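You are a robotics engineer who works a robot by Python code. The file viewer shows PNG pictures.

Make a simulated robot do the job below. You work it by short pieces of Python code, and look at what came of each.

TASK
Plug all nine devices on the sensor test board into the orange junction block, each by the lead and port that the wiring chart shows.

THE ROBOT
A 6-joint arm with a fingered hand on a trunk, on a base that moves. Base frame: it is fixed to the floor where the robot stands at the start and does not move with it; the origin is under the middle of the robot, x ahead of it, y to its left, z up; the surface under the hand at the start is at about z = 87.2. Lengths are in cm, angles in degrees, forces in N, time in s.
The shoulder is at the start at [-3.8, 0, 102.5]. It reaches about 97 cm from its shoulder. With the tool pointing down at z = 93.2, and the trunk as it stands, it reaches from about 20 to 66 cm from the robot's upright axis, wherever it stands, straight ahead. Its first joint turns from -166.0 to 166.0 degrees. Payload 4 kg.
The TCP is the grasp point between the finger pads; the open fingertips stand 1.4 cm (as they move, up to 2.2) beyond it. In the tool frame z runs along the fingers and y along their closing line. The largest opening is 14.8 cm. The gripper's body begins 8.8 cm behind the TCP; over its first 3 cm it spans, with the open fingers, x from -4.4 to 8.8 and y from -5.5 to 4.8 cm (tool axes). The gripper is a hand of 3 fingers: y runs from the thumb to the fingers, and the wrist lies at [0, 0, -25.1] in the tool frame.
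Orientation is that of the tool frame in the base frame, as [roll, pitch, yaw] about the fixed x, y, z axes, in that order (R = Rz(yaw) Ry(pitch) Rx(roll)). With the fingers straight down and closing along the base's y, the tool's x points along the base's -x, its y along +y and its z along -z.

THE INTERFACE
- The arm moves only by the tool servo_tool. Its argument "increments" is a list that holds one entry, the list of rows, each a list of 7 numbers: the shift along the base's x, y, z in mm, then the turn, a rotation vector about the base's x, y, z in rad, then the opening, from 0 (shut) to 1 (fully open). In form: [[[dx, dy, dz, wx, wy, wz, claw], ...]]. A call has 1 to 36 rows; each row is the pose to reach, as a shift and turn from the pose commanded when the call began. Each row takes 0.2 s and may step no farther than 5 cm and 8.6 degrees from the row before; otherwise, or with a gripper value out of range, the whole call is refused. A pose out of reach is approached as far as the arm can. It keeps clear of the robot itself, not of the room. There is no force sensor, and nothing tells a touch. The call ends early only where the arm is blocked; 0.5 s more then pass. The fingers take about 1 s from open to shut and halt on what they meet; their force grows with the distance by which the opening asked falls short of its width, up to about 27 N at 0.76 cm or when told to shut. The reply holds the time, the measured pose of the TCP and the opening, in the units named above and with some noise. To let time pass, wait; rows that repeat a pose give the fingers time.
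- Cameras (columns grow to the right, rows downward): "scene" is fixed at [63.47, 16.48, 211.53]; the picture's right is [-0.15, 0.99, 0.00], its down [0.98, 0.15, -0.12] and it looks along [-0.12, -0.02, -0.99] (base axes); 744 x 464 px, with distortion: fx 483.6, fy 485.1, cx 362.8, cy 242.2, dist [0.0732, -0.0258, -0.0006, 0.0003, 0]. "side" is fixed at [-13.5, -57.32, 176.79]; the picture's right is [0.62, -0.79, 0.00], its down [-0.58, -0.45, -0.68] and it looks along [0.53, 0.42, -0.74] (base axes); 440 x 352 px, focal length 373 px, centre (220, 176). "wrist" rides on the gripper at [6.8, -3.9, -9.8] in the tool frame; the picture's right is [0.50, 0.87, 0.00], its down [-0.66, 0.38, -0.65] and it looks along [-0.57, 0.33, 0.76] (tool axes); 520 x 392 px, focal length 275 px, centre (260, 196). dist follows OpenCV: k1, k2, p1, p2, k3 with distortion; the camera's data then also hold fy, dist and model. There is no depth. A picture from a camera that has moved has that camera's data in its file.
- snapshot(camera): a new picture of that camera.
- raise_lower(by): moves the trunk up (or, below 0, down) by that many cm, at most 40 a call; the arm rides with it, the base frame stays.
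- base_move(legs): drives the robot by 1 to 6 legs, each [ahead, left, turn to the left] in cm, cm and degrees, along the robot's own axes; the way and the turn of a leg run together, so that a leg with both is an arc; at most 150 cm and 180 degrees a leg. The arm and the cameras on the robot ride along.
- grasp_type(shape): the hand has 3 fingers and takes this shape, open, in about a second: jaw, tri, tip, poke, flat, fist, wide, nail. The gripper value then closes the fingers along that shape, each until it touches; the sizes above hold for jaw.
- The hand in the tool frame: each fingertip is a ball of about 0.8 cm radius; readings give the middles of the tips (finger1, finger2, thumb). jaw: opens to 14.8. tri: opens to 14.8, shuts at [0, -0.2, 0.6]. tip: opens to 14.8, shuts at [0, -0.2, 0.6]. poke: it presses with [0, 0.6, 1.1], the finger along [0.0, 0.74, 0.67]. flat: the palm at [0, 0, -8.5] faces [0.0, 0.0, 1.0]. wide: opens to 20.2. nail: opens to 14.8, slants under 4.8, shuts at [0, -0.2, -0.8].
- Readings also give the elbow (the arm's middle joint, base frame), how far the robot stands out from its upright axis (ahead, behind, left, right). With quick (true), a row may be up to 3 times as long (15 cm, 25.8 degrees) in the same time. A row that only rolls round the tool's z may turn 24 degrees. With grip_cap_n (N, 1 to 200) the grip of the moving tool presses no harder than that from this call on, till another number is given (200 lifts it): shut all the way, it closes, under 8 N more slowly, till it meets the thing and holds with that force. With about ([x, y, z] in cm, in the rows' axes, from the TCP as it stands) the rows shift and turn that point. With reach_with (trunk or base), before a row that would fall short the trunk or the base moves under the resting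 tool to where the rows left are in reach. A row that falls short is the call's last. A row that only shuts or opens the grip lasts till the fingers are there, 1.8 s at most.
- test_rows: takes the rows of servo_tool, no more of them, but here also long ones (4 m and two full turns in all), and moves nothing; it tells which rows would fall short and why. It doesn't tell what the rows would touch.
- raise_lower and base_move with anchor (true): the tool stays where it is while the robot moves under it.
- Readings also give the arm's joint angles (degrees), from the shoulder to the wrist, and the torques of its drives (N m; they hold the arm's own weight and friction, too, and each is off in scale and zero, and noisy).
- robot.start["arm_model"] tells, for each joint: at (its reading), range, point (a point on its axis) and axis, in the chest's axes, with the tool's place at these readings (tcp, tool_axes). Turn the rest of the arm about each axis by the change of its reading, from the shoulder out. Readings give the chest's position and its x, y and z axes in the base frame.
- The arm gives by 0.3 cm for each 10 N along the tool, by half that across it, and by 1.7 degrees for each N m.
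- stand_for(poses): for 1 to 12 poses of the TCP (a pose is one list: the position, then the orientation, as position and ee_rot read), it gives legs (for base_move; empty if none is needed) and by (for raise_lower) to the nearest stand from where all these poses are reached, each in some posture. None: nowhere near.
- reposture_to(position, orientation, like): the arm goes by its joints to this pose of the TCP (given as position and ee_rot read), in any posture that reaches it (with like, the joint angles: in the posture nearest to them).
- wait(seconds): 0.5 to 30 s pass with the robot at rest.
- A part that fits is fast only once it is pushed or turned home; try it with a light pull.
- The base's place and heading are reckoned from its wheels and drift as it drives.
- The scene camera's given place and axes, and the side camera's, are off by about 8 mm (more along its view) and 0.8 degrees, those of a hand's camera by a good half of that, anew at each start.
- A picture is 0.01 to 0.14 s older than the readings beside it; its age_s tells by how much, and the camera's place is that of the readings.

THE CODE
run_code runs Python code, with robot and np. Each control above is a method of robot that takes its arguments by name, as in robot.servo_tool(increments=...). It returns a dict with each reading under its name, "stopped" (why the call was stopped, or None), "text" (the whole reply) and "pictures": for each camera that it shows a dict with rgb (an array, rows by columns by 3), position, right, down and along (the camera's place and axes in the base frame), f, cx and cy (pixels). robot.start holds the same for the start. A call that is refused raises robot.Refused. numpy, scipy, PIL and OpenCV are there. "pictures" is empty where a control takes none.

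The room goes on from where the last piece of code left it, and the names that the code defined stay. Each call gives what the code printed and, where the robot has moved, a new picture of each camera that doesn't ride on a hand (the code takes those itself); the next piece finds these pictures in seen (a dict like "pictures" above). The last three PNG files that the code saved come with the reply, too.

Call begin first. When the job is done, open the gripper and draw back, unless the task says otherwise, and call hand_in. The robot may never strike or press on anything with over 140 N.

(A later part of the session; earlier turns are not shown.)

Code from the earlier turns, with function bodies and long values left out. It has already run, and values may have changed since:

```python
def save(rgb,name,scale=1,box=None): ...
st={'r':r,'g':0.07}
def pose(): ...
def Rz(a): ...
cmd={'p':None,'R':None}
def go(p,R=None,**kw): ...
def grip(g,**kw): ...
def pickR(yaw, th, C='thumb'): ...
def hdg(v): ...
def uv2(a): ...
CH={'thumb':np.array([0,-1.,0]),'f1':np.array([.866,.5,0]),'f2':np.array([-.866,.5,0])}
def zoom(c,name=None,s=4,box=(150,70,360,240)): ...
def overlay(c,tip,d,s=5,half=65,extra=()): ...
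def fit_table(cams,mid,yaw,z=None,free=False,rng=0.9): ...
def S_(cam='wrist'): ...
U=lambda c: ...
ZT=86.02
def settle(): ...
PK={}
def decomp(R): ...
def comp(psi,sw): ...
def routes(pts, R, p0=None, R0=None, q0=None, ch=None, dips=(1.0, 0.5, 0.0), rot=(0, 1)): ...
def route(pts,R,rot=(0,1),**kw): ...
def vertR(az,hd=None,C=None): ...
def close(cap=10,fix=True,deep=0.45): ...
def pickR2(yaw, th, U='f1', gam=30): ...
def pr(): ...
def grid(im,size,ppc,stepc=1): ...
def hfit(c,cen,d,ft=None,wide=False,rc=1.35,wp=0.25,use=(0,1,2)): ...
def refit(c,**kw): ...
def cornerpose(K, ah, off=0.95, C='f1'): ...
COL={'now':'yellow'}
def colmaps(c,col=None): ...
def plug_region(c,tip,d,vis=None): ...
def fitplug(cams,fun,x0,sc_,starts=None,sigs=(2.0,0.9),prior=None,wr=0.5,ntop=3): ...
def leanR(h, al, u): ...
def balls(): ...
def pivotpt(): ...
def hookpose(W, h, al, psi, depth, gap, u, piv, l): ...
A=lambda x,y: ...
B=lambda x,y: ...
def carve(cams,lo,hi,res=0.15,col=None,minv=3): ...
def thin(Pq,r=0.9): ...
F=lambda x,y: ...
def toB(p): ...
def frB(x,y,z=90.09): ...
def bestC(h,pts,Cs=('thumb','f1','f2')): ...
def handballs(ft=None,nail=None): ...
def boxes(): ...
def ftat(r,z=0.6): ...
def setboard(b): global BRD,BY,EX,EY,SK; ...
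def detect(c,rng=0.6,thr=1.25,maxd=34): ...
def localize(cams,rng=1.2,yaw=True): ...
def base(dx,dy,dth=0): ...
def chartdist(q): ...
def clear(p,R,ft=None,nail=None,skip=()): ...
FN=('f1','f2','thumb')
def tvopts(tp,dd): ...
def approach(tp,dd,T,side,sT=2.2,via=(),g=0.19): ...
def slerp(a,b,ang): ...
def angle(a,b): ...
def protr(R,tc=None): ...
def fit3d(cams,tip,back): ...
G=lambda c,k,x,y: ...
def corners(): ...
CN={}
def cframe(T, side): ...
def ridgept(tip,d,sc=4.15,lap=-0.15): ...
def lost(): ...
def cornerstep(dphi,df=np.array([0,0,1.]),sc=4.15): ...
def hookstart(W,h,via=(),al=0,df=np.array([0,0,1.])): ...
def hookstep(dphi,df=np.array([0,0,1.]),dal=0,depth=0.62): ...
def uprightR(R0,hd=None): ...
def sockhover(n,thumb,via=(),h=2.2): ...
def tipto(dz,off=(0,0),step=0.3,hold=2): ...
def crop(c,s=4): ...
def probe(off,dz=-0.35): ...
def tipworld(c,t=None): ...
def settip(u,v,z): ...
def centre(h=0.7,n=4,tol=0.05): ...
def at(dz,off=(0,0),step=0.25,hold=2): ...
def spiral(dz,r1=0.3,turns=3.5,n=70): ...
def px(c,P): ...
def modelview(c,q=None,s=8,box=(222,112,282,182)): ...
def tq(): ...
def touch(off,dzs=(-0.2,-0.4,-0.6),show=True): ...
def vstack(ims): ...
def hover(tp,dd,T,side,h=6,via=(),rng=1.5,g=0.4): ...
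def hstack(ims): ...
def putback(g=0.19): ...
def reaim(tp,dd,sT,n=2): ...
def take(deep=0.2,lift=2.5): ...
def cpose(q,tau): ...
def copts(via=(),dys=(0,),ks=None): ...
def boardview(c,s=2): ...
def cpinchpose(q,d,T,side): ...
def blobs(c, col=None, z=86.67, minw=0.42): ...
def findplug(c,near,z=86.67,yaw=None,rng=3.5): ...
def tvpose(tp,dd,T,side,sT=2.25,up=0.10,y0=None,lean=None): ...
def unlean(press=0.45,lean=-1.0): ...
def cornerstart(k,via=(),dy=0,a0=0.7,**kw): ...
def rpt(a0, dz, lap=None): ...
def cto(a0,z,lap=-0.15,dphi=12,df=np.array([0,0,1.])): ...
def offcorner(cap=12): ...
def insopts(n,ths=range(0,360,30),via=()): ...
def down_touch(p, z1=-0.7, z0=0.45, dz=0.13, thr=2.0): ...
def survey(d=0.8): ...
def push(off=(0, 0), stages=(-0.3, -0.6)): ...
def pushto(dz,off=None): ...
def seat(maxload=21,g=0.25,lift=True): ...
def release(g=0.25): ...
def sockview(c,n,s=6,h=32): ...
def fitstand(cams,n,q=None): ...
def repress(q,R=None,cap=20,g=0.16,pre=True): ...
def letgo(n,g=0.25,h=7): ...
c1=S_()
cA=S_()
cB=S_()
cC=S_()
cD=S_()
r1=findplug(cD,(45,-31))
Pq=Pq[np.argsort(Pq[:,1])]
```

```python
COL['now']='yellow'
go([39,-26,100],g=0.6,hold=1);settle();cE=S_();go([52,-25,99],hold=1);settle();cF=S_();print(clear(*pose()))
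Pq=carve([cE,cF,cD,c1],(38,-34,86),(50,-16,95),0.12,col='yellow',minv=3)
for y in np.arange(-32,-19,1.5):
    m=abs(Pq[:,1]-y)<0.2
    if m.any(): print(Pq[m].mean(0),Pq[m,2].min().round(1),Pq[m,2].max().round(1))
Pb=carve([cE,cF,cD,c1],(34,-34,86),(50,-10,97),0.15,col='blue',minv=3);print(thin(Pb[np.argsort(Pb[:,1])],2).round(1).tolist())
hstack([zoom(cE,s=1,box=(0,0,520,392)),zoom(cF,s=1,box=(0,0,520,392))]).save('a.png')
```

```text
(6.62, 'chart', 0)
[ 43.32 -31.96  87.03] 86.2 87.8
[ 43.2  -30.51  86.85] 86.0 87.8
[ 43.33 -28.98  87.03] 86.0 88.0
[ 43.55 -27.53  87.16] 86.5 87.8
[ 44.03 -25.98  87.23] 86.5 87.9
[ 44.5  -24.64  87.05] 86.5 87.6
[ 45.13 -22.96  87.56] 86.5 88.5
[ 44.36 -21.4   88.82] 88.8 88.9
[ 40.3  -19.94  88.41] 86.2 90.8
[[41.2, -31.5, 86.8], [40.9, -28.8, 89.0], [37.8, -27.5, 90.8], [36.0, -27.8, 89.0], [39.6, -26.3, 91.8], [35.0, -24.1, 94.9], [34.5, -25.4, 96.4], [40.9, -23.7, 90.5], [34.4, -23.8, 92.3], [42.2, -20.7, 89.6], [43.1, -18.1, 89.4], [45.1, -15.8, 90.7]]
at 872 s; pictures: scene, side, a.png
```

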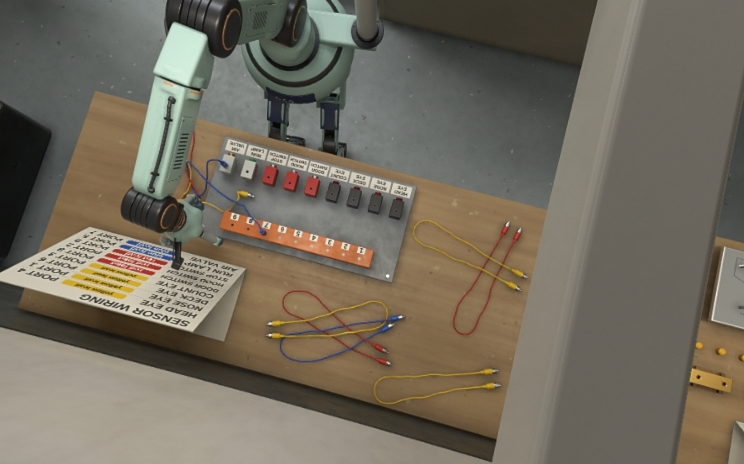

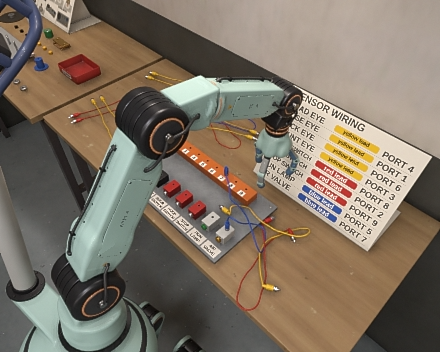

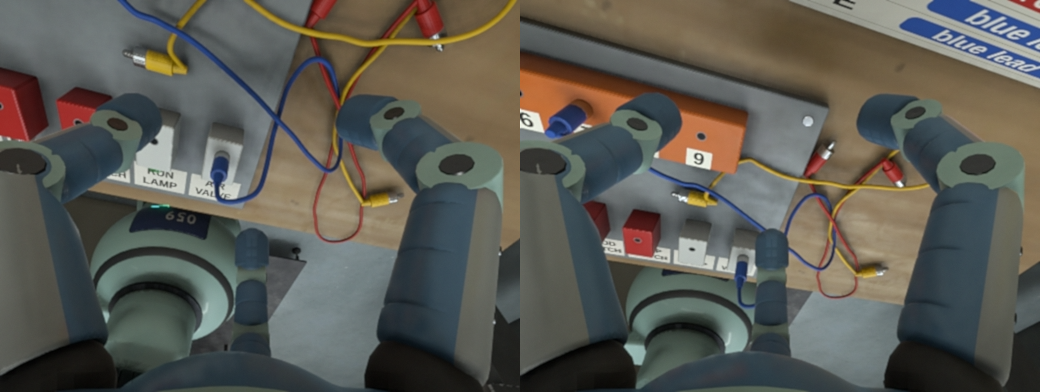

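```python
q=np.array([43.35,-32.4,86.95]);d=uv2(90)
for T,side in (('thumb',1),('f1',-1),('thumb',-1),('f2',-1)):
    p,R=cpinchpose(q,d,T,side);w,Q,d_=routes([p+[0,0,4]],R);print(T,side,R@CH[T],clear(p,R,ftat(1.7)),(round(d_),Q[-1].round()) if w else None)
p,R=cpinchpose(q,d,'f1',-1)
route([p+[0,0,8],p+[0,0,3]],R,g=0.13,grip_cap_n=4);go(p+[0,0,1.5],R,hold=1);c0=S_()
go(p,R,step=0.5,hold=2);print(pose()[0]-cmd['p']);c1=S_();grip(0.01,grip_cap_n=4);print(st['r']['fingertips']);c2=S_()
go(p+[0,0,3],R,step=0.6,hold=2);c3=S_()
hstack([zoom(k,s=2,box=(170,40,350,260)) for k in (c1,c2,c3)]).save('a.png')
```

```text
thumb 1 [-1.  0.  0.] (0.13, 'table', 0) (112, array([ 24.,  15., 103.,   5.,  52., -27.]))
f1 -1 [ 1. -0.  0.] (0.13, 'table', 0) (52, array([ 24.,  14., 104.,   6.,  52.,  33.]))
thumb -1 [1. 0. 0.] (0.13, 'table', 0) (-68, array([ 24.,  14., 104.,   6.,  52., 153.]))
f2 -1 [1. 0. 0.] (0.13, 'table', 0) (172, array([ 24.,  14., 104.,   6.,  52., -87.]))
[-0.14 -0.01  0.21]
[[1.02, 0.29, 0.8], [-0.77, 0.27, 0.77], [0.0, -1.25, 0.62]]
at 879 s; pictures: scene, side, a.png
```

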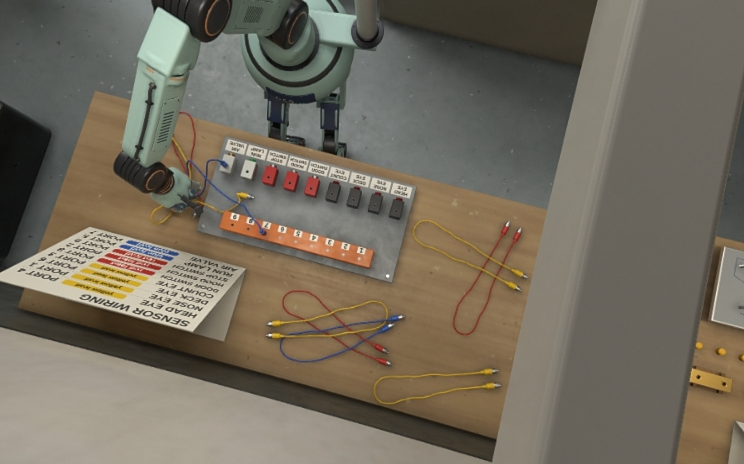

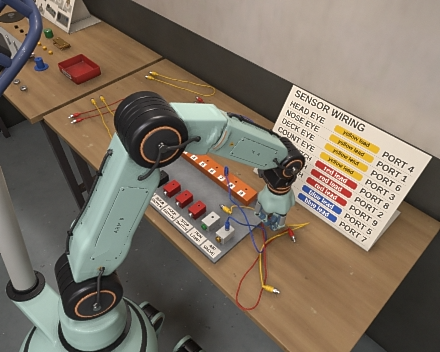

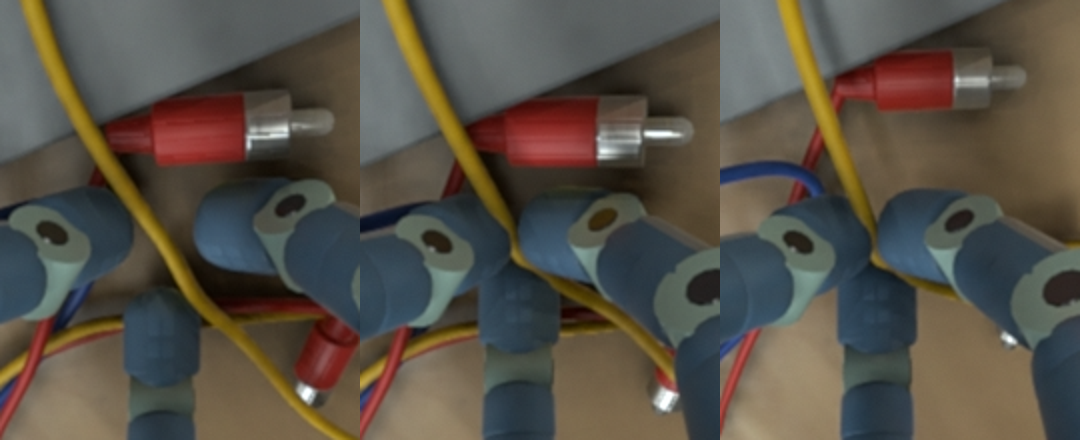

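```python
go([44.5,-38,91],R,step=0.7);go([44.5,-43,93],R,step=0.7,hold=1);c1=S_();s1=S_('side')
save(zoom(s1,s=4,box=(185,150,355,310)),'b.png');save(zoom(c1,s=1,box=(0,0,520,392)),'a.png')
```

```text
at 884 s; pictures: scene, side, b.png, a.png
```

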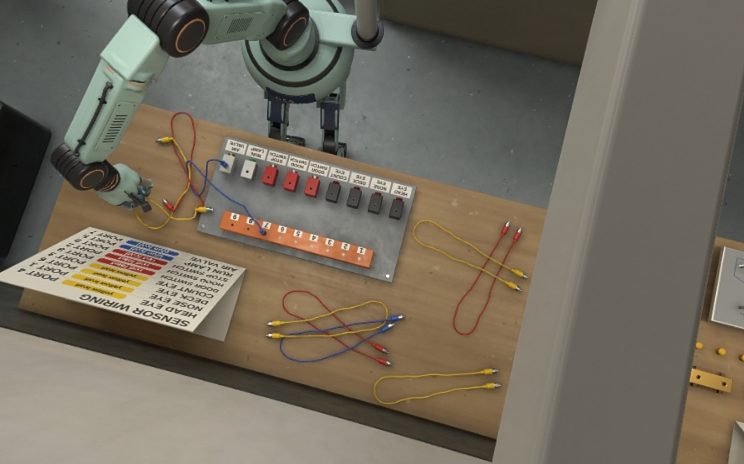

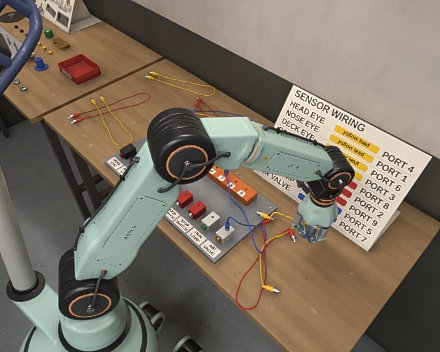

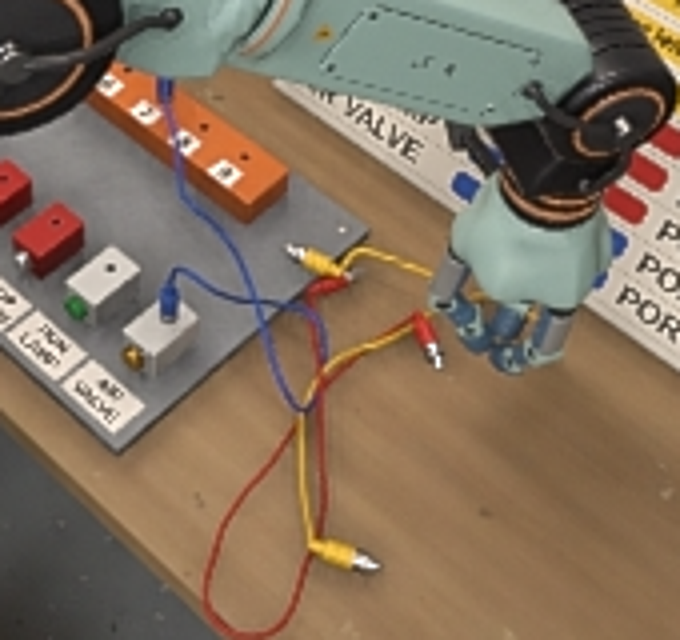

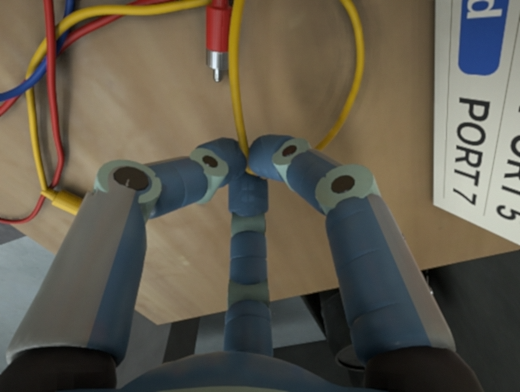

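```python
go([44.5,-41,98],R,step=0.7);go([44,-41,104],R,step=0.7,hold=1);s1=S_('side')
R2=Rz(140)@R;route([[43,-43,104]],R2,step=0.7,astep=5);settle();c1=S_();s2=S_('side')
hstack([zoom(k,s=3,box=(185,130,375,320)) for k in (s1,s2)]).save('b.png');save(zoom(c1,s=1,box=(0,0,520,392)),'a.png')
```

```text
at 897 s; pictures: scene, side, b.png, a.png
```

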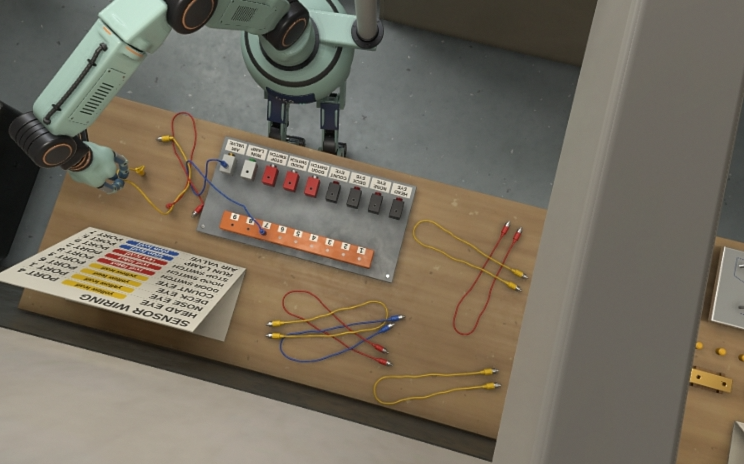

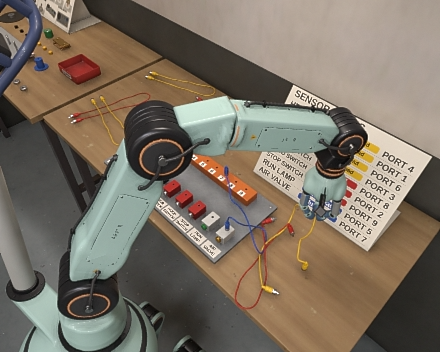

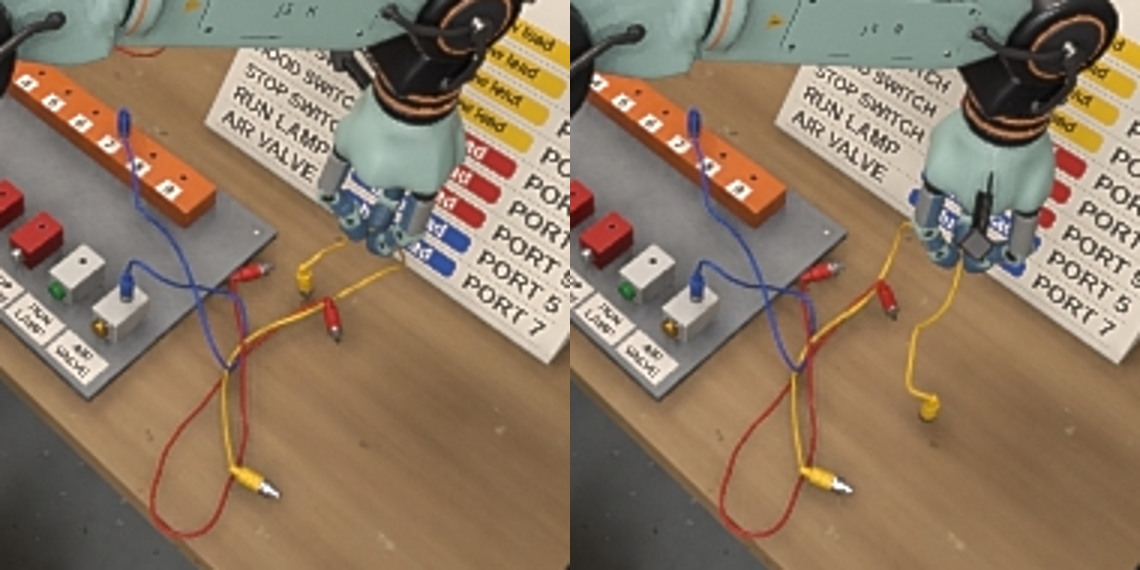

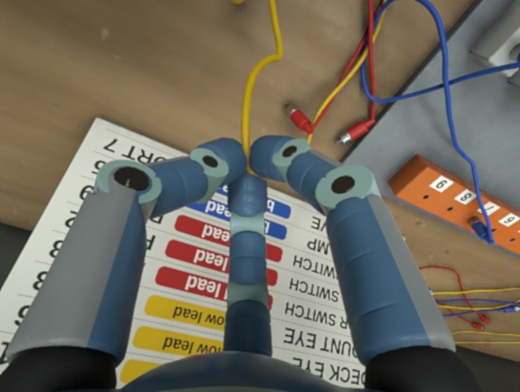

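```python
go([39.5,-49,104],R2,step=0.8);go([39.5,-50,101],R2,step=0.7);go([42,-53,96],R2,step=0.7);go([45,-53,91],R2,step=0.7);go([46,-53,89],R2,step=0.7,hold=1);print(clear(*pose()))
s1=S_('side');grip(0.2);go([46,-53,95],R2,step=1);go([44,-46,102],R2,g=0.7,hold=1);c1=S_();s2=S_('side')
hstack([zoom(k,s=3,box=(185,130,375,320)) for k in (s1,s2)]).save('b.png');save(zoom(c1,s=2,box=(0,0,520,300)),'a.png')
```

```text
(1.23, 'table', 7)
at 911 s; pictures: scene, side, b.png, a.png
```

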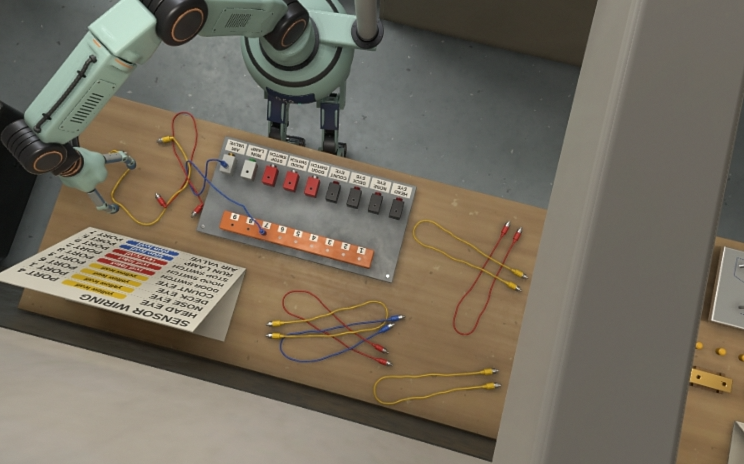

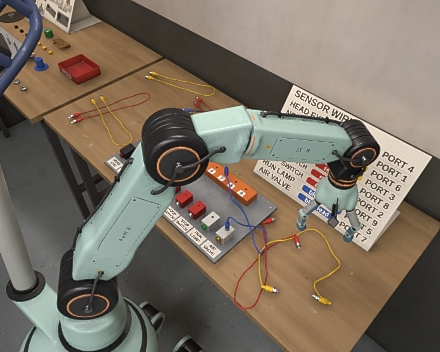

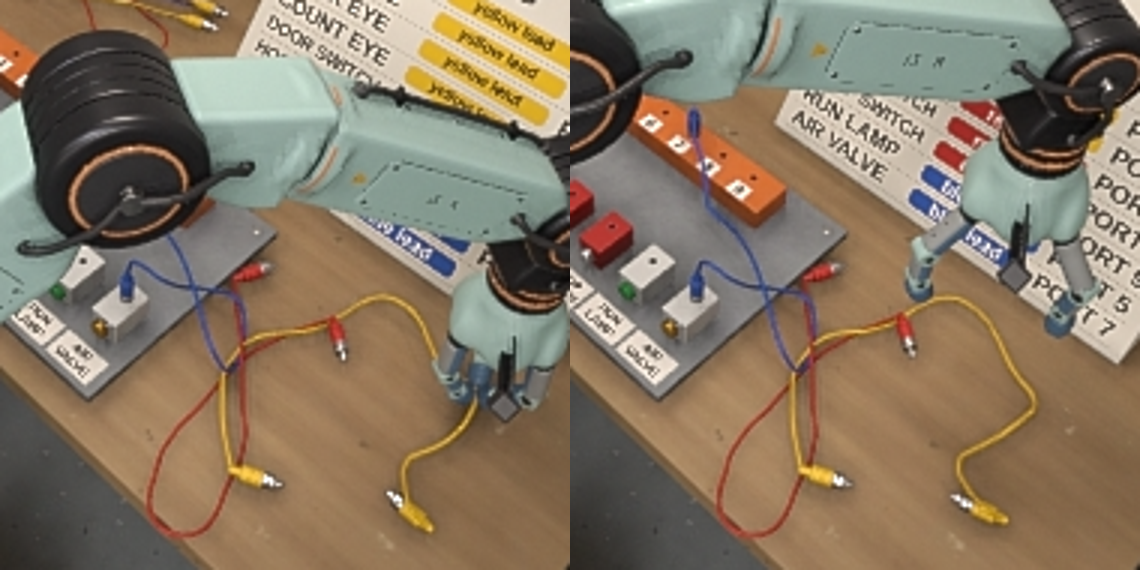

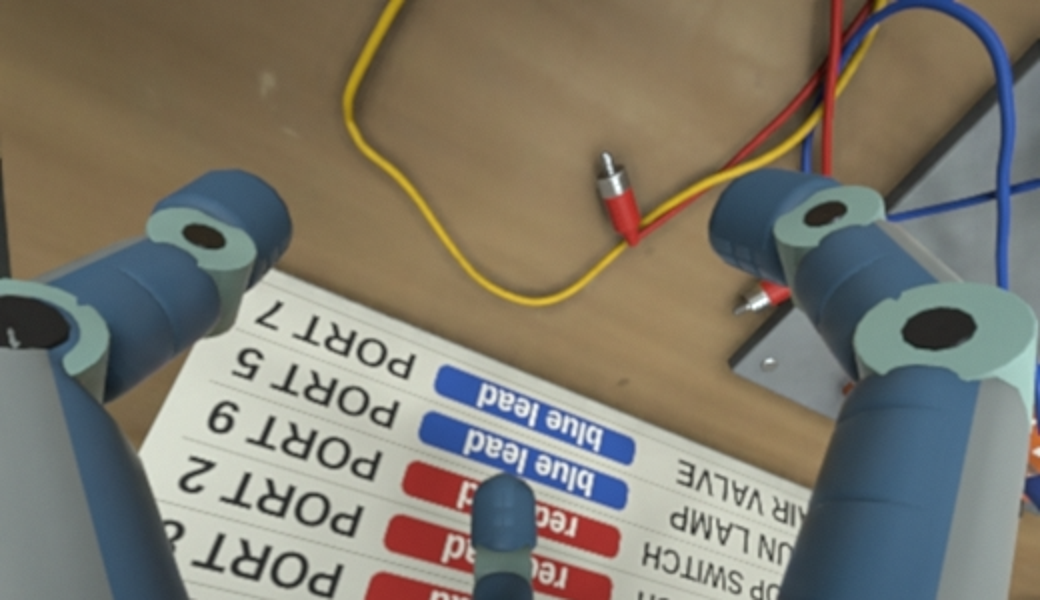

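```python
COL['now']='red'
SKEW={'d':10}
def tvpose(tp,dd,T,side,sT=2.35,up=0.10,y0=0.45,lean=0,skew=None,zs=None):
    skew=SKEW['d'] if skew is None else skew
    R=pickR(hdg(dd)+side*(90-skew),0,T);cen=tp-sT*dd
    if zs is None and abs(dd[2])>0.01: zs=tp[2]-0.88*dd[2]-0.655*np.sqrt(1-dd[2]**2)
    if zs is not None: cen=cen.copy();cen[2]=max(zs+0.65,cen[2]-0.25)
    return cen-R@(y0*CH[T]+[0,0,0.6+up]),R
def cpinchpose(q,d,T,side):
    R=pickR(hdg(d)+side*90,0,T);return np.array(q,float)-R@(0.3*CH[T]+[0,0,0.6]),R
def fit_rest(cams,tp,dd,zs=None,rng=0.6,pitch=True):
    # plug resting with the sleeve's front edge on the surface zs, rear possibly raised
    zs=ZT if zs is None else zs
    def fun(x):
        pt=abs(x[3])*20 if pitch else 0;d=np.r_[uv2(x[2]*20)[:2]*np.cos(np.radians(pt)),-np.sin(np.radians(pt))]
        m=np.array([x[0],x[1],zs+0.655*np.cos(np.radians(pt))+1.82*np.sin(np.radians(pt))]);return m+2.7*d,d
    m=tp-2.7*dd;p0=np.degrees(np.arcsin(-dd[2]))/20
    g=np.arange(-rng,rng+.01,0.3);starts=[np.array([i,j,k,0]) for i in g for j in g for k in (-.5,0,.5)]
    x,s=fitplug(cams,fun,[m[0],m[1],hdg(dd)/20,max(p0,0.02)],[0.15]*4,starts,prior=lambda z:0.02*abs(z[3]))
    return *fun(x),s
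def approach(tp,dd,T,side,sT=2.35,via=(),g=0.19,zs=None,pitch=False,h=5,g0=0.35):
    zs=ZT if zs is None else zs;p,R=tvpose(tp,dd,T,side,sT,zs=zs)
    route(list(via)+[p+[0,0,h]],R,g=g0,grip_cap_n=5);go(cmd['p'],R,hold=1);settle();c=S_()
    tp,dd,s=fit_rest([c],tp,dd,zs,1.2,pitch);print('%dcm'%h,tp,round(hdg(dd),1),round(dd[2],2),round(s,2))
    if s<0.35: save(overlay(c,tp,dd,s=4,half=60),'z.png');raise RuntimeError('poor fit')
    for k,hh in enumerate((2.0,0.4,0.4)):
        p,R=tvpose(tp,dd,T,side,sT,zs=zs)
        if k==0: go(p+[0,0,hh+0.6],R,g=g)
        go(p+[0,0,hh],R,hold=2,step=0.6);settle();c=S_()
        tp,dd,s=fit_rest([c],tp,dd,zs,0.6,pitch);p2,R2=tvpose(tp,dd,T,side,sT,zs=zs)
        print('%.1f'%hh,tp,round(hdg(dd),1),round(dd[2],2),round(s,2),'off',p2-p,clear(p2+[0,0,0.15],R2,skip=('table',) if zs<87 else ('table','board')))
        if k==1 and np.linalg.norm((p2-p)[:2])<0.25: break
    PK.update(tp=tp,dd=dd,T=T,side=side,sT=sT,p=p2,R=R2,low=c,zs=zs)
    return overlay(c,tp,dd,s=4,half=60)
tp,dd=findplug(c1,(44,-40));tvopts(tp,dd)
i1=approach(tp,dd,'f1',-1,pitch=True);save(i1,'a.png')
```

```text
plug [ 42.39 -41.91  86.67] -135.7 0.79
f1 1 cam az 138 (6.79, 'board', 19) (-196, np.float64(80.0))
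f1 -1 cam az -22 (7.07, 'chart', 9) (4, np.float64(-120.0))
f2 1 cam az -102 (6.79, 'board', 5) (-76, np.float64(-40.0))
f2 -1 cam az 98 (7.07, 'chart', 16) (-236, np.float64(120.0))
thumb 1 cam az 18 (6.79, 'board', 12) (44, np.float64(-160.0))
thumb -1 cam az -142 (7.07, 'chart', 2) (-116, np.float64(0.0))
5cm [ 42.45 -41.9   86.67] -135.4 -0.0 0.77
2.0 [ 42.51 -42.    86.67] -134.6 -0.01 0.73 off [ 0.05 -0.08  0.  ] (7.08, 'chart', 9)
0.4 [ 42.56 -41.69  86.67] -134.6 -0.01 0.7 off [0.05 0.32 0.  ] (7.07, 'chart', 9)
0.4 [ 42.63 -41.63  86.67] -134.4 -0.01 0.69 off [0.07 0.07 0.  ] (7.03, 'chart', 9)
at 919 s; pictures: scene, side, a.png
```

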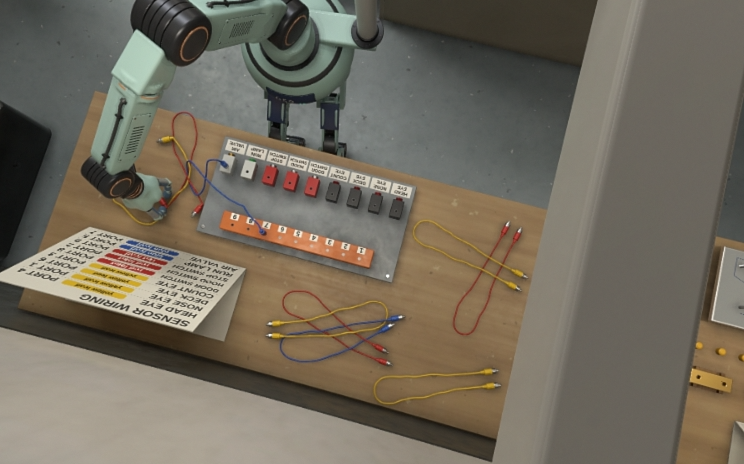

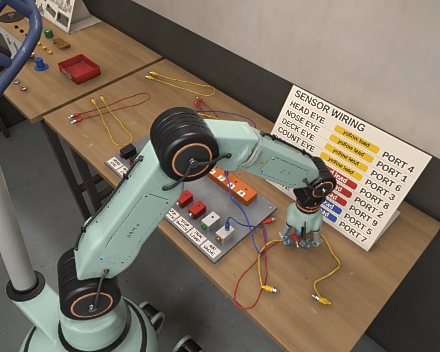

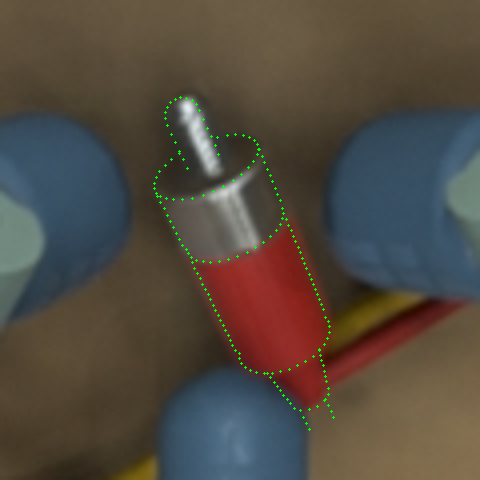

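```python
def take(deep=0.15,lift=2.5):
    p,R,tp,dd=[PK[k] for k in ('p','R','tp','dd')]
    go(p+[0,0,0.3],R);go(p-[0,0,0.0],R,hold=2,step=0.3);e=pose()[0]-cmd['p']
    grip(0,grip_cap_n=2);f1=np.array(st['r']['fingertips'])
    go(p-[0,0,deep],R,hold=1,step=0.3);grip(0,grip_cap_n=6);print('press',e,'cap2',f1[:,:2].ravel(),'cap6',np.array(st['r']['fingertips'])[:,:2].ravel())
    go(p+[0,0,0.4],R,step=0.25);go(p+[0,0,lift],R,step=0.6,hold=2);c=S_();PK['c']=c
    if lost(): raise RuntimeError('plug lost')
    return hfit(c,R.T@(tp-2.4*dd-p),R.T@dd,rc=1.35,wide=True,use=(FN.index(PK['T']),))
print(FN)
save(take(),'a.png')
```

```text
('f1', 'f2', 'thumb')
press [ 0.08 -0.02  0.11] cap2 [ 1.41  0.82 -1.65  0.79  0.05 -1.64] cap6 [ 1.39  0.85 -1.5   0.83 -0.01 -1.34]
hfit tip [ 1.89 -1.87  1.1 ] dir [ 0.61 -0.79  0.04] phi 87.4 score 0.64 dist [1.41 1.26 1.28] s [2.42 4.13 1.61]
at 925 s; pictures: scene, side, a.png
```

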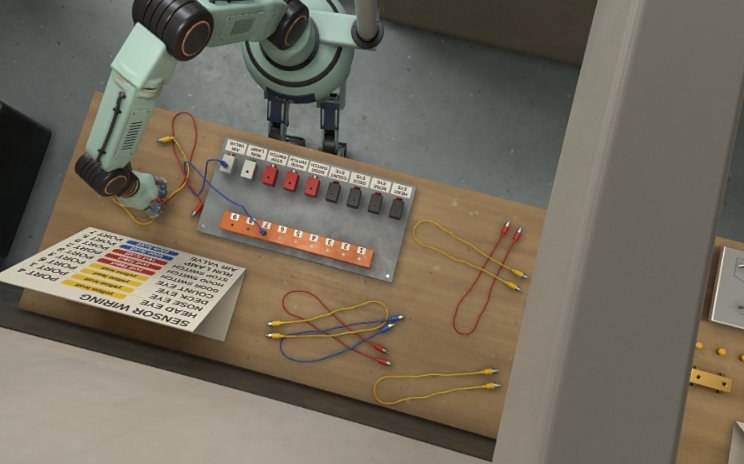

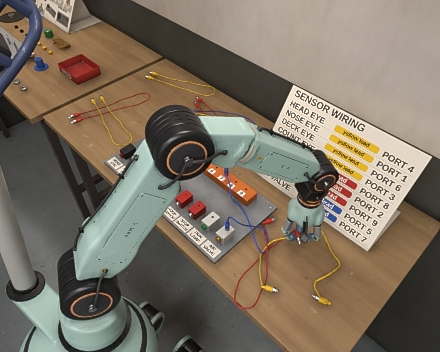

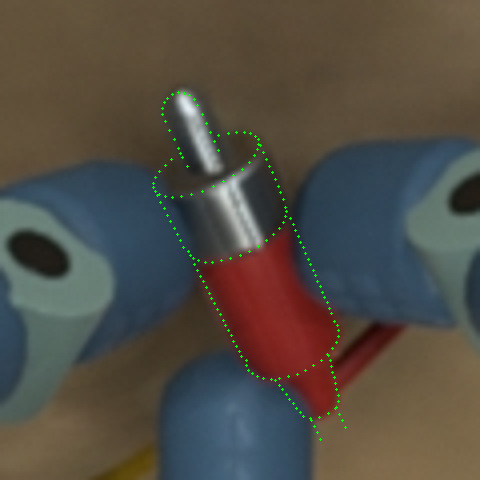

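```python
def cornerstart(k,via=(),dy=None,a0=1.35,**kw):
    a,l=cframe(PK['T'],PK['side']);sk=np.degrees(np.arctan2(-PK['hd']@l,-PK['hd']@a))
    dy=-PK['side']*float(np.clip(sk+3,8,20)) if dy is None else dy
    CN.clear();CN.update(k=k,dy=dy);p,R=cpose(a*a0+[0,0,1.5],0)
    route(list(via)+[p+[0,0,4]],R,step=2.0,**kw);go(p+[0,0,1.0],R,hold=2,step=1);settle();c=S_();CN['c']=c
    if lost(): raise RuntimeError('plug lost')
    localize([c],0.7,yaw=False)
    im=refit(c,rc=1.35,wide=True,use=(FN.index(PK['T']),));sh=PK['htp']-3.61*PK['hd'];rl=PK['htp']-4.0*PK['hd']
    ft=np.array(st['r']['fingertips']);print('skew %.0f dy %.0f'%(sk,dy),'shoulder a %.2f'%(sh@a),'relief a %.2f l %.2f z %.2f'%(rl@a,rl@l,rl[2]),'fingers a,l',np.c_[ft@a,ft@l].ravel())
    return hstack([im,boardview(c,2).crop((200,100,840,580))])
go(cmd['p']+[0,0,5],step=1.0)
cornerstart('f9',via=[[48,-33,96]]).save('a.png')
```

```text
board shift [-0.04 -0.21] yaw 0.00 n 2 res med 0.01 max 0.01
hfit tip [ 1.73 -1.8   1.54] dir [ 0.61 -0.79  0.11] phi 83.9 score 0.61 dist [1.49 1.28 1.57] s [2.33 4.08 1.38]
skew 8 dy 11 shoulder a 1.13 relief a 1.52 l -0.06 z 1.11 fingers a,l [-0.02 -1.59  1.42  0.81 -1.34  0.78]
at 931 s; pictures: scene, side, a.png
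```

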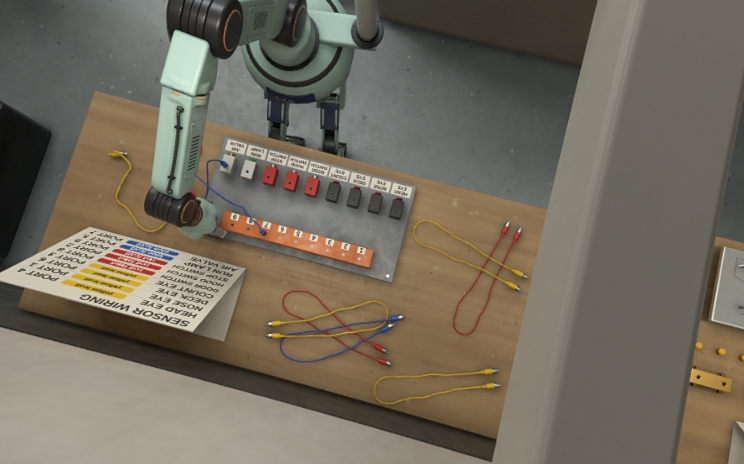

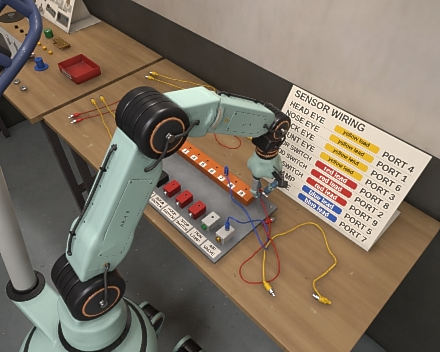

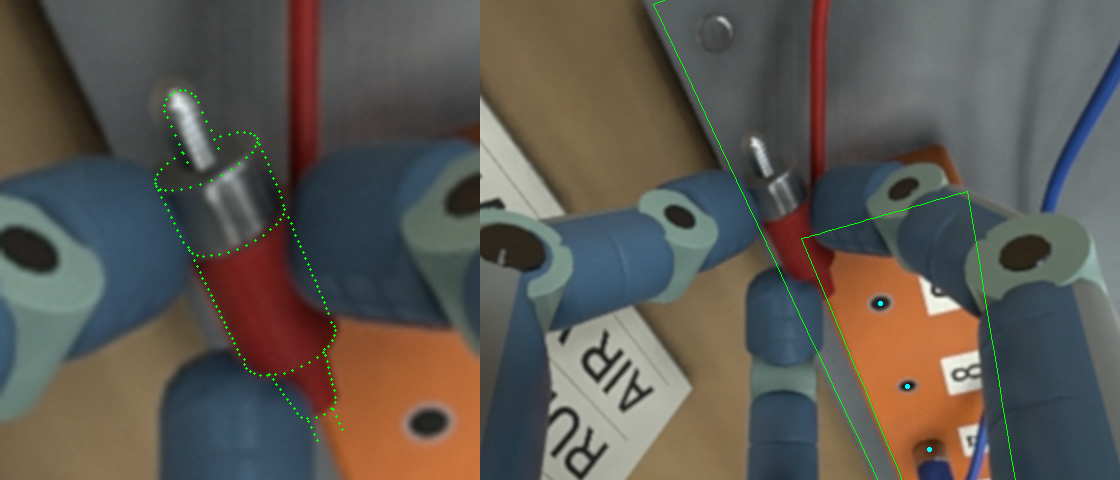

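```python
refit(CN['c'],rc=1.33,wide=True)
a,l=cframe(PK['T'],PK['side']);p,R=cpose(a*1.4+[0,0,1.9],0);go(p,R,step=0.4,hold=1);grip(0,grip_cap_n=3)
ims=[cto(1.4,1.3,0.0,dphi=4),cto(1.4,1.0,0.0,dphi=8),cto(1.38,0.7,0.0,dphi=12)];hstack([np.asarray(m)[40:,60:420] for m in ims]).save('a.png')
```

```text
hfit tip [ 1.86 -1.96  1.12] dir [ 0.6  -0.8   0.05] phi 87.4 score 0.61 dist [1.33 1.37 1.41] s [2.5  4.21 1.48]
ridge a 1.40 z 1.30 (0.15, 'block', 7) err [-0.04 -0.03  0.07] [ 1.42  0.77  0.58 -1.34  0.82  0.7  -0.01 -1.53  0.45]
hfit tip [ 2.01 -1.87  1.13] dir [ 0.65 -0.76  0.04] phi 87.6 score 0.63 dist [1.33 1.3  1.46] s [2.41 4.23 1.59]
ridge a 1.40 z 1.00 (-0.0, 'block', 7) err [-0.02  0.01  0.2 ] [ 1.42  0.77  0.58 -1.41  0.75  0.49 -0.01 -1.53  0.45]
hfit tip [ 1.9  -1.84  1.53] dir [ 0.62 -0.76  0.2 ] phi 78.5 score 0.60 dist [1.37 1.33 1.49] s [2.46 4.23 1.64]
ridge a 1.38 z 0.70 (0.06, 'block', 7) err [-0.08  0.07  0.03] [ 1.06  0.51  0.35 -1.54  0.61  0.47  0.01 -1.4   0.52]
hfit tip [ 1.11 -2.06  2.9 ] dir [ 0.38 -0.7   0.61] phi 52.5 score 0.56 dist [1.33 1.52 1.39] s [3.37 4.35 2.33]
at 937 s; pictures: scene, side, a.png
```

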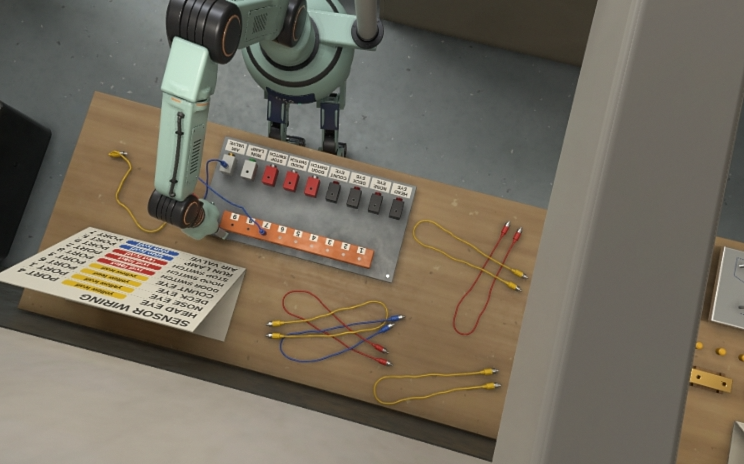

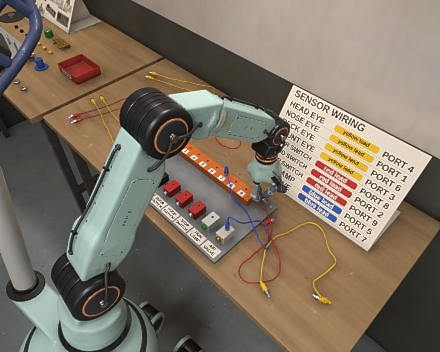

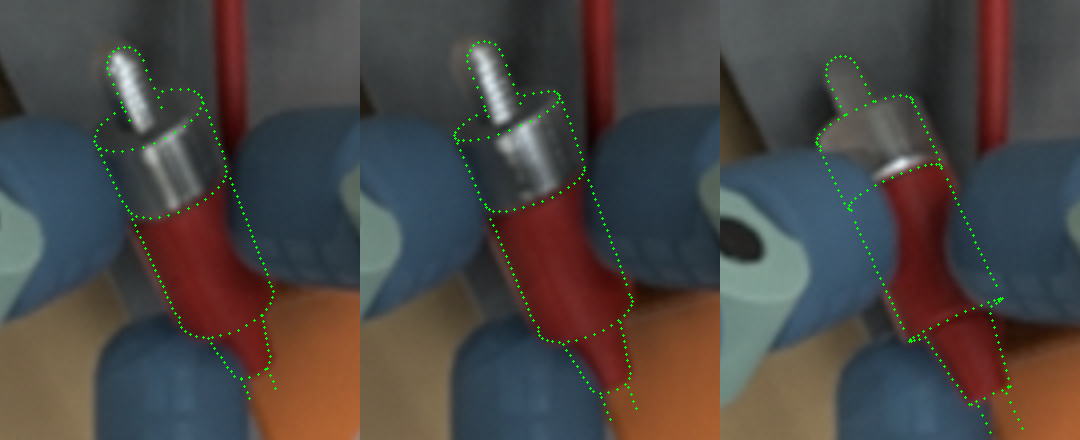

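```python
grip(0,grip_cap_n=2)
ims=[cto(1.2,0.5,-0.03,dphi=8),cto(1.0,0.3,-0.08,dphi=10)];hstack([np.asarray(m)[40:,60:420] for m in ims]).save('a.png')
```

```text
ridge a 1.20 z 0.50 (0.22, 'block', 7) err [-0.11 -0.    0.09] [ 1.25  0.53  0.53 -1.36  0.52  0.5   0.01 -1.34  0.49]
hfit tip [ 1.2  -1.96  3.14] dir [ 0.37 -0.63  0.69] phi 46.6 score 0.55 dist [1.37 1.45 1.34] s [3.33 4.31 2.64]
ridge a 1.00 z 0.30 (0.16, 'block', 7) err [ 0.01 -0.14  0.08] [ 1.16  0.41  0.5  -1.29  0.46  0.48  0.01 -1.34  0.49]
hfit tip [ 1.25 -2.    3.14] dir [ 0.37 -0.63  0.68] phi 47.0 score 0.54 dist [1.25 1.44 1.34] s [3.35 4.31 2.69]
at 940 s; pictures: scene, side, a.png
```

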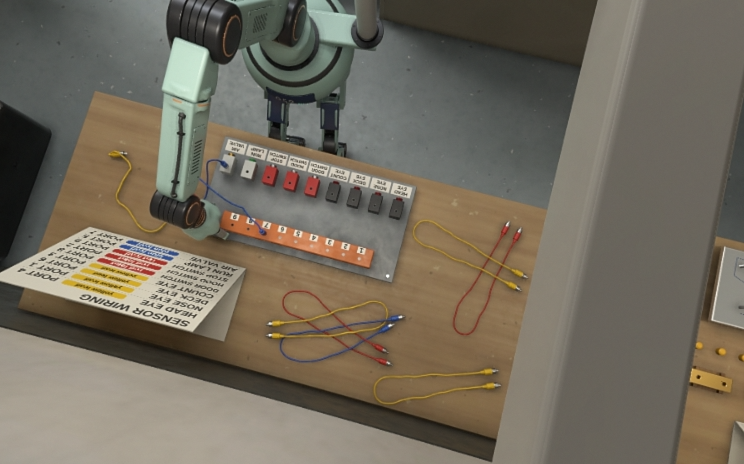

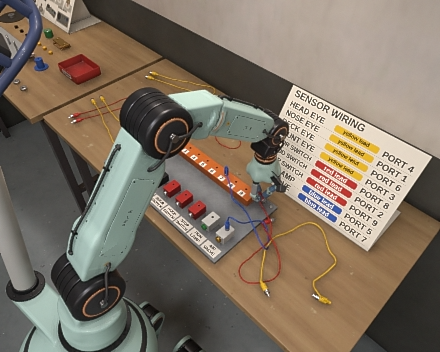

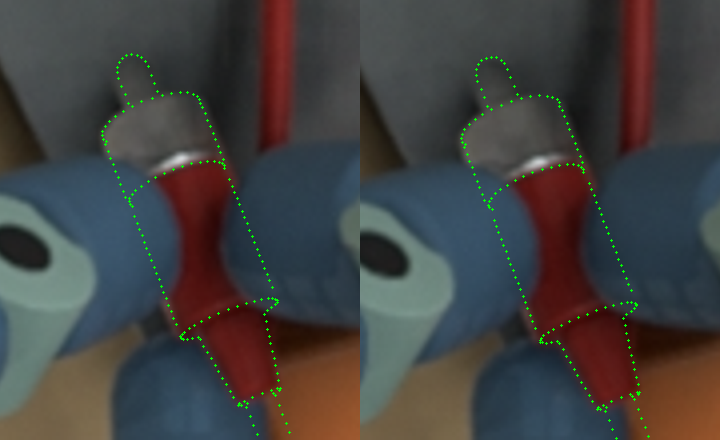

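```python
ims=[cto(0.85,0.1,0.03,dphi=8),cto(0.68,0.05,0.0,dphi=10)];hstack([np.asarray(m)[40:,60:420] for m in ims]+[boardview(CN['c'],3).crop((520,300,1000,740))]).save('a.png')
```

```text
ridge a 0.85 z 0.10 (0.01, 'block', 7) err [ 0.06 -0.12  0.31] [ 1.16  0.41  0.5  -1.34  0.32  0.46  0.01 -1.34  0.49]
hfit tip [ 1.21 -2.08  3.12] dir [ 0.37 -0.63  0.68] phi 47.1 score 0.56 dist [1.28 1.42 1.28] s [3.38 4.26 2.69]
ridge a 0.68 z 0.05 (0.13, 'block', 7) err [ 0.18 -0.32  0.43] [ 1.16  0.41  0.5  -1.24  0.4   0.52 -0.02 -1.44  0.48]
hfit tip [ 1.24 -2.11  3.13] dir [ 0.37 -0.63  0.69] phi 46.5 score 0.57 dist [1.26 1.4  1.31] s [3.42 4.28 2.71]
at 941 s; pictures: scene, side, a.png
```

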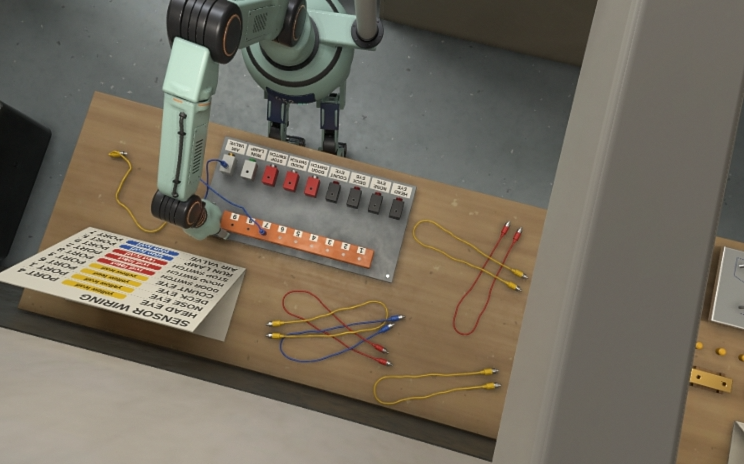

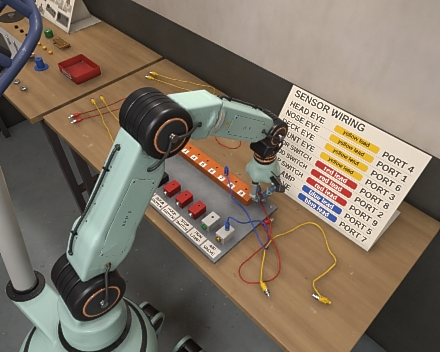

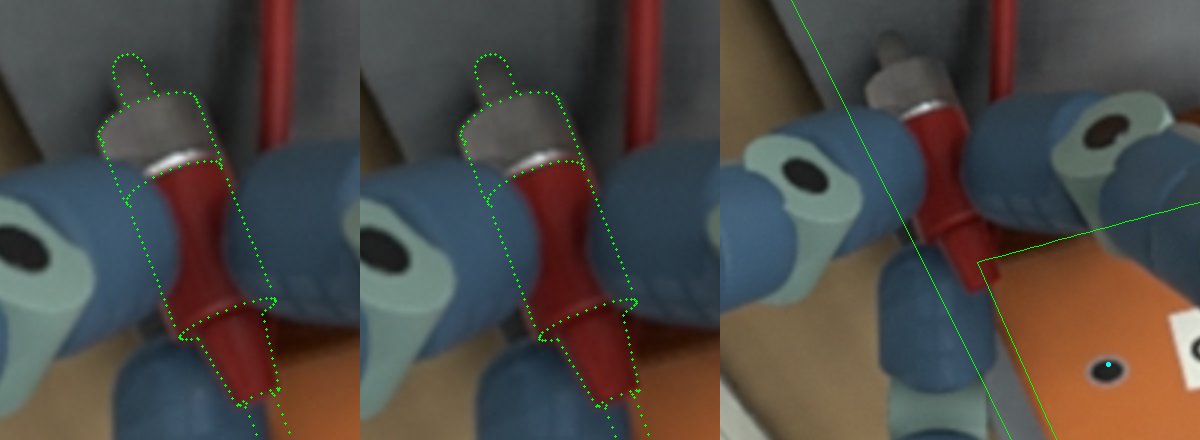

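```python
i0=cto(1.02,0.3,-0.05,dphi=0)
p,R=cpose(a*1.0+l*-0.1+[0,0,0.1],0);go(p,R,g=0.085,hold=2,step=0.2);print(pose()[0]-cmd['p'],st['r']['fingertips']);c=S_();i1=refit(c,rc=1.35,wide=True,wp=0.1)
hstack([np.asarray(m)[40:,60:420] for m in (i0,i1)]).save('a.png')
```

```text
ridge a 1.02 z 0.30 (0.12, 'block', 7) err [-0.03 -0.19  0.21] [ 1.16  0.52  0.5  -1.43  0.52  0.5   0.01 -1.31  0.43]
hfit tip [ 1.22 -2.02  3.14] dir [ 0.37 -0.63  0.69] phi 46.6 score 0.57 dist [1.29 1.55 1.32] s [3.43 4.38 2.75]
[-0.06 -0.1   0.31] [[1.16, 0.52, 0.5], [-1.43, 0.52, 0.5], [0.01, -1.31, 0.43]]
hfit tip [ 1.24 -2.03  3.05] dir [ 0.37 -0.63  0.68] phi 47.1 score 0.56 dist [1.26 1.53 1.28] s [3.38 4.33 2.69]
at 943 s; pictures: scene, side, a.png
```

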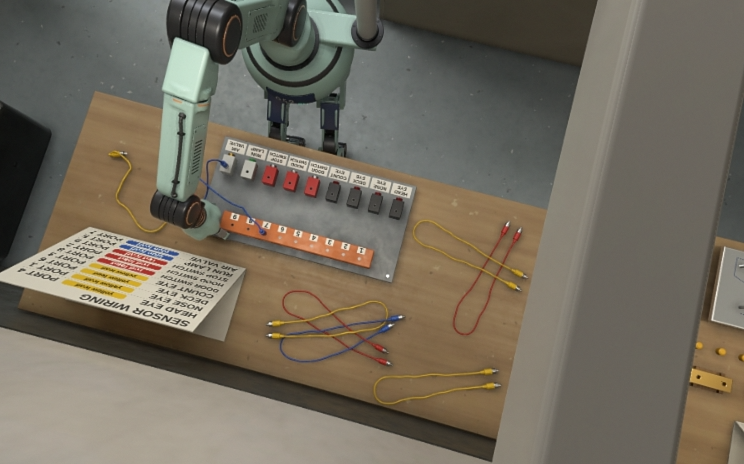

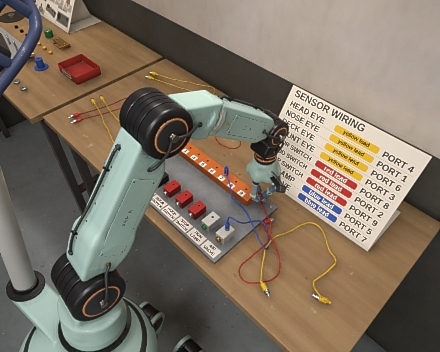

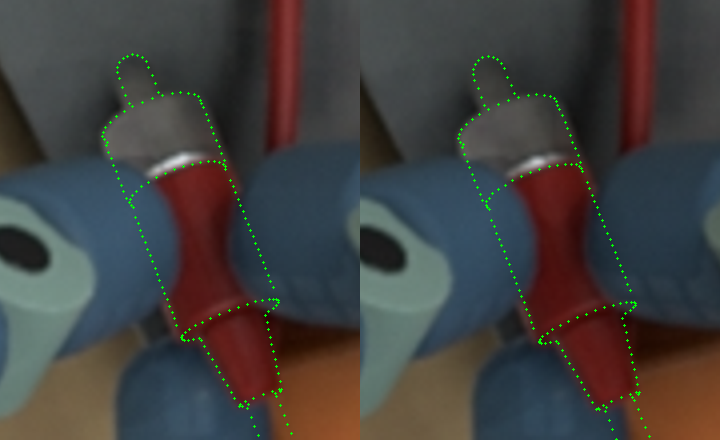

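```python
print(st['r']['grip_width'])
go(p,R,g=0.112,hold=2,step=0.2);print(pose()[0]-cmd['p'],st['r']['fingertips'],st['r']['grip_width']);c=S_();i1=refit(c,rc=1.35,wide=True,wp=0.1)
save(i1,'a.png')
```

```text
1.43
[-0.02  0.06  0.08] [[1.39, 0.86, 0.63], [-1.49, 0.77, 0.59], [-0.02, -1.74, 0.6]] 1.76
hfit tip [ 1.28 -2.09  2.84] dir [ 0.34 -0.65  0.68] phi 47.4 score 0.64 dist [1.46 1.74 1.43] s [3.39 4.33 2.19]
at 944 s; pictures: scene, side, a.png
```

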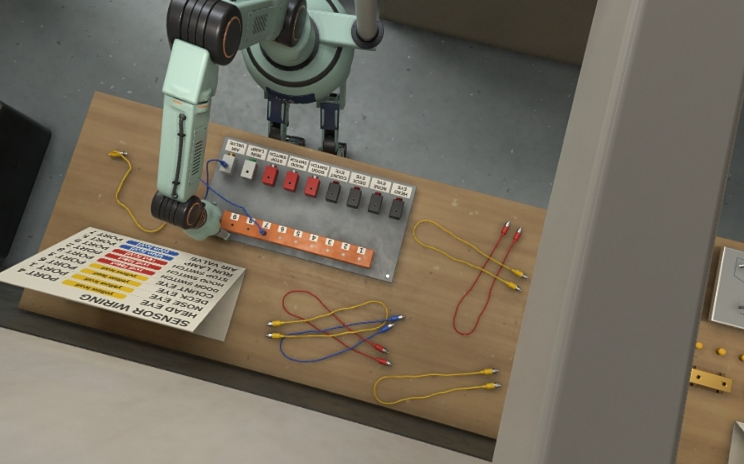

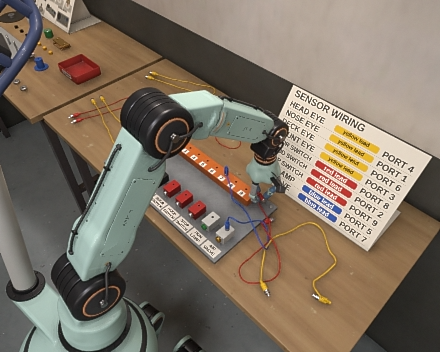

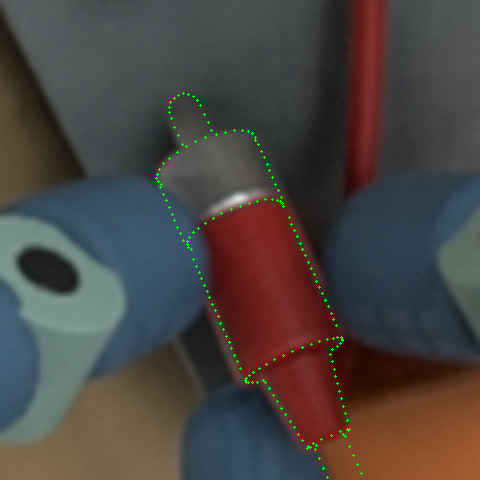

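```python
p,R=cpose(a*1.2+l*-0.1+[0,0,-0.42],0);print(clear(p,R));go(p,R,hold=2,step=0.15);print(pose()[0]-cmd['p']);c=S_()
i1=hfit(c,PK['htp']-2.4*PK['hd']+a*0.2-[0,0,0.55],PK['hd'],rc=1.45,wide=True,wp=0.05)
grip(0,grip_cap_n=2);grip(0,grip_cap_n=5);c=S_();print(st['r']['fingertips']);i2=refit(c,rc=1.33,wide=True)
hstack([i1,i2]).save('a.png')
```

```text
(0.15, 'block', 7)
[0.03 0.14 0.17]
hfit tip [ 1.26 -1.66  2.67] dir [ 0.29 -0.55  0.78] phi 38.7 score 0.61 dist [1.44 1.88 1.3 ] s [2.94 3.88 1.97]
[[1.36, 0.79, 0.6], [-0.78, 0.2, 0.64], [-0.02, -1.52, 0.57]]
hfit tip [ 1.73 -1.86  2.21] dir [ 0.41 -0.6   0.68] phi 47.0 score 0.65 dist [1.28 1.34 1.29] s [2.85 3.35 2.04]
at 948 s; pictures: scene, side, a.png
```

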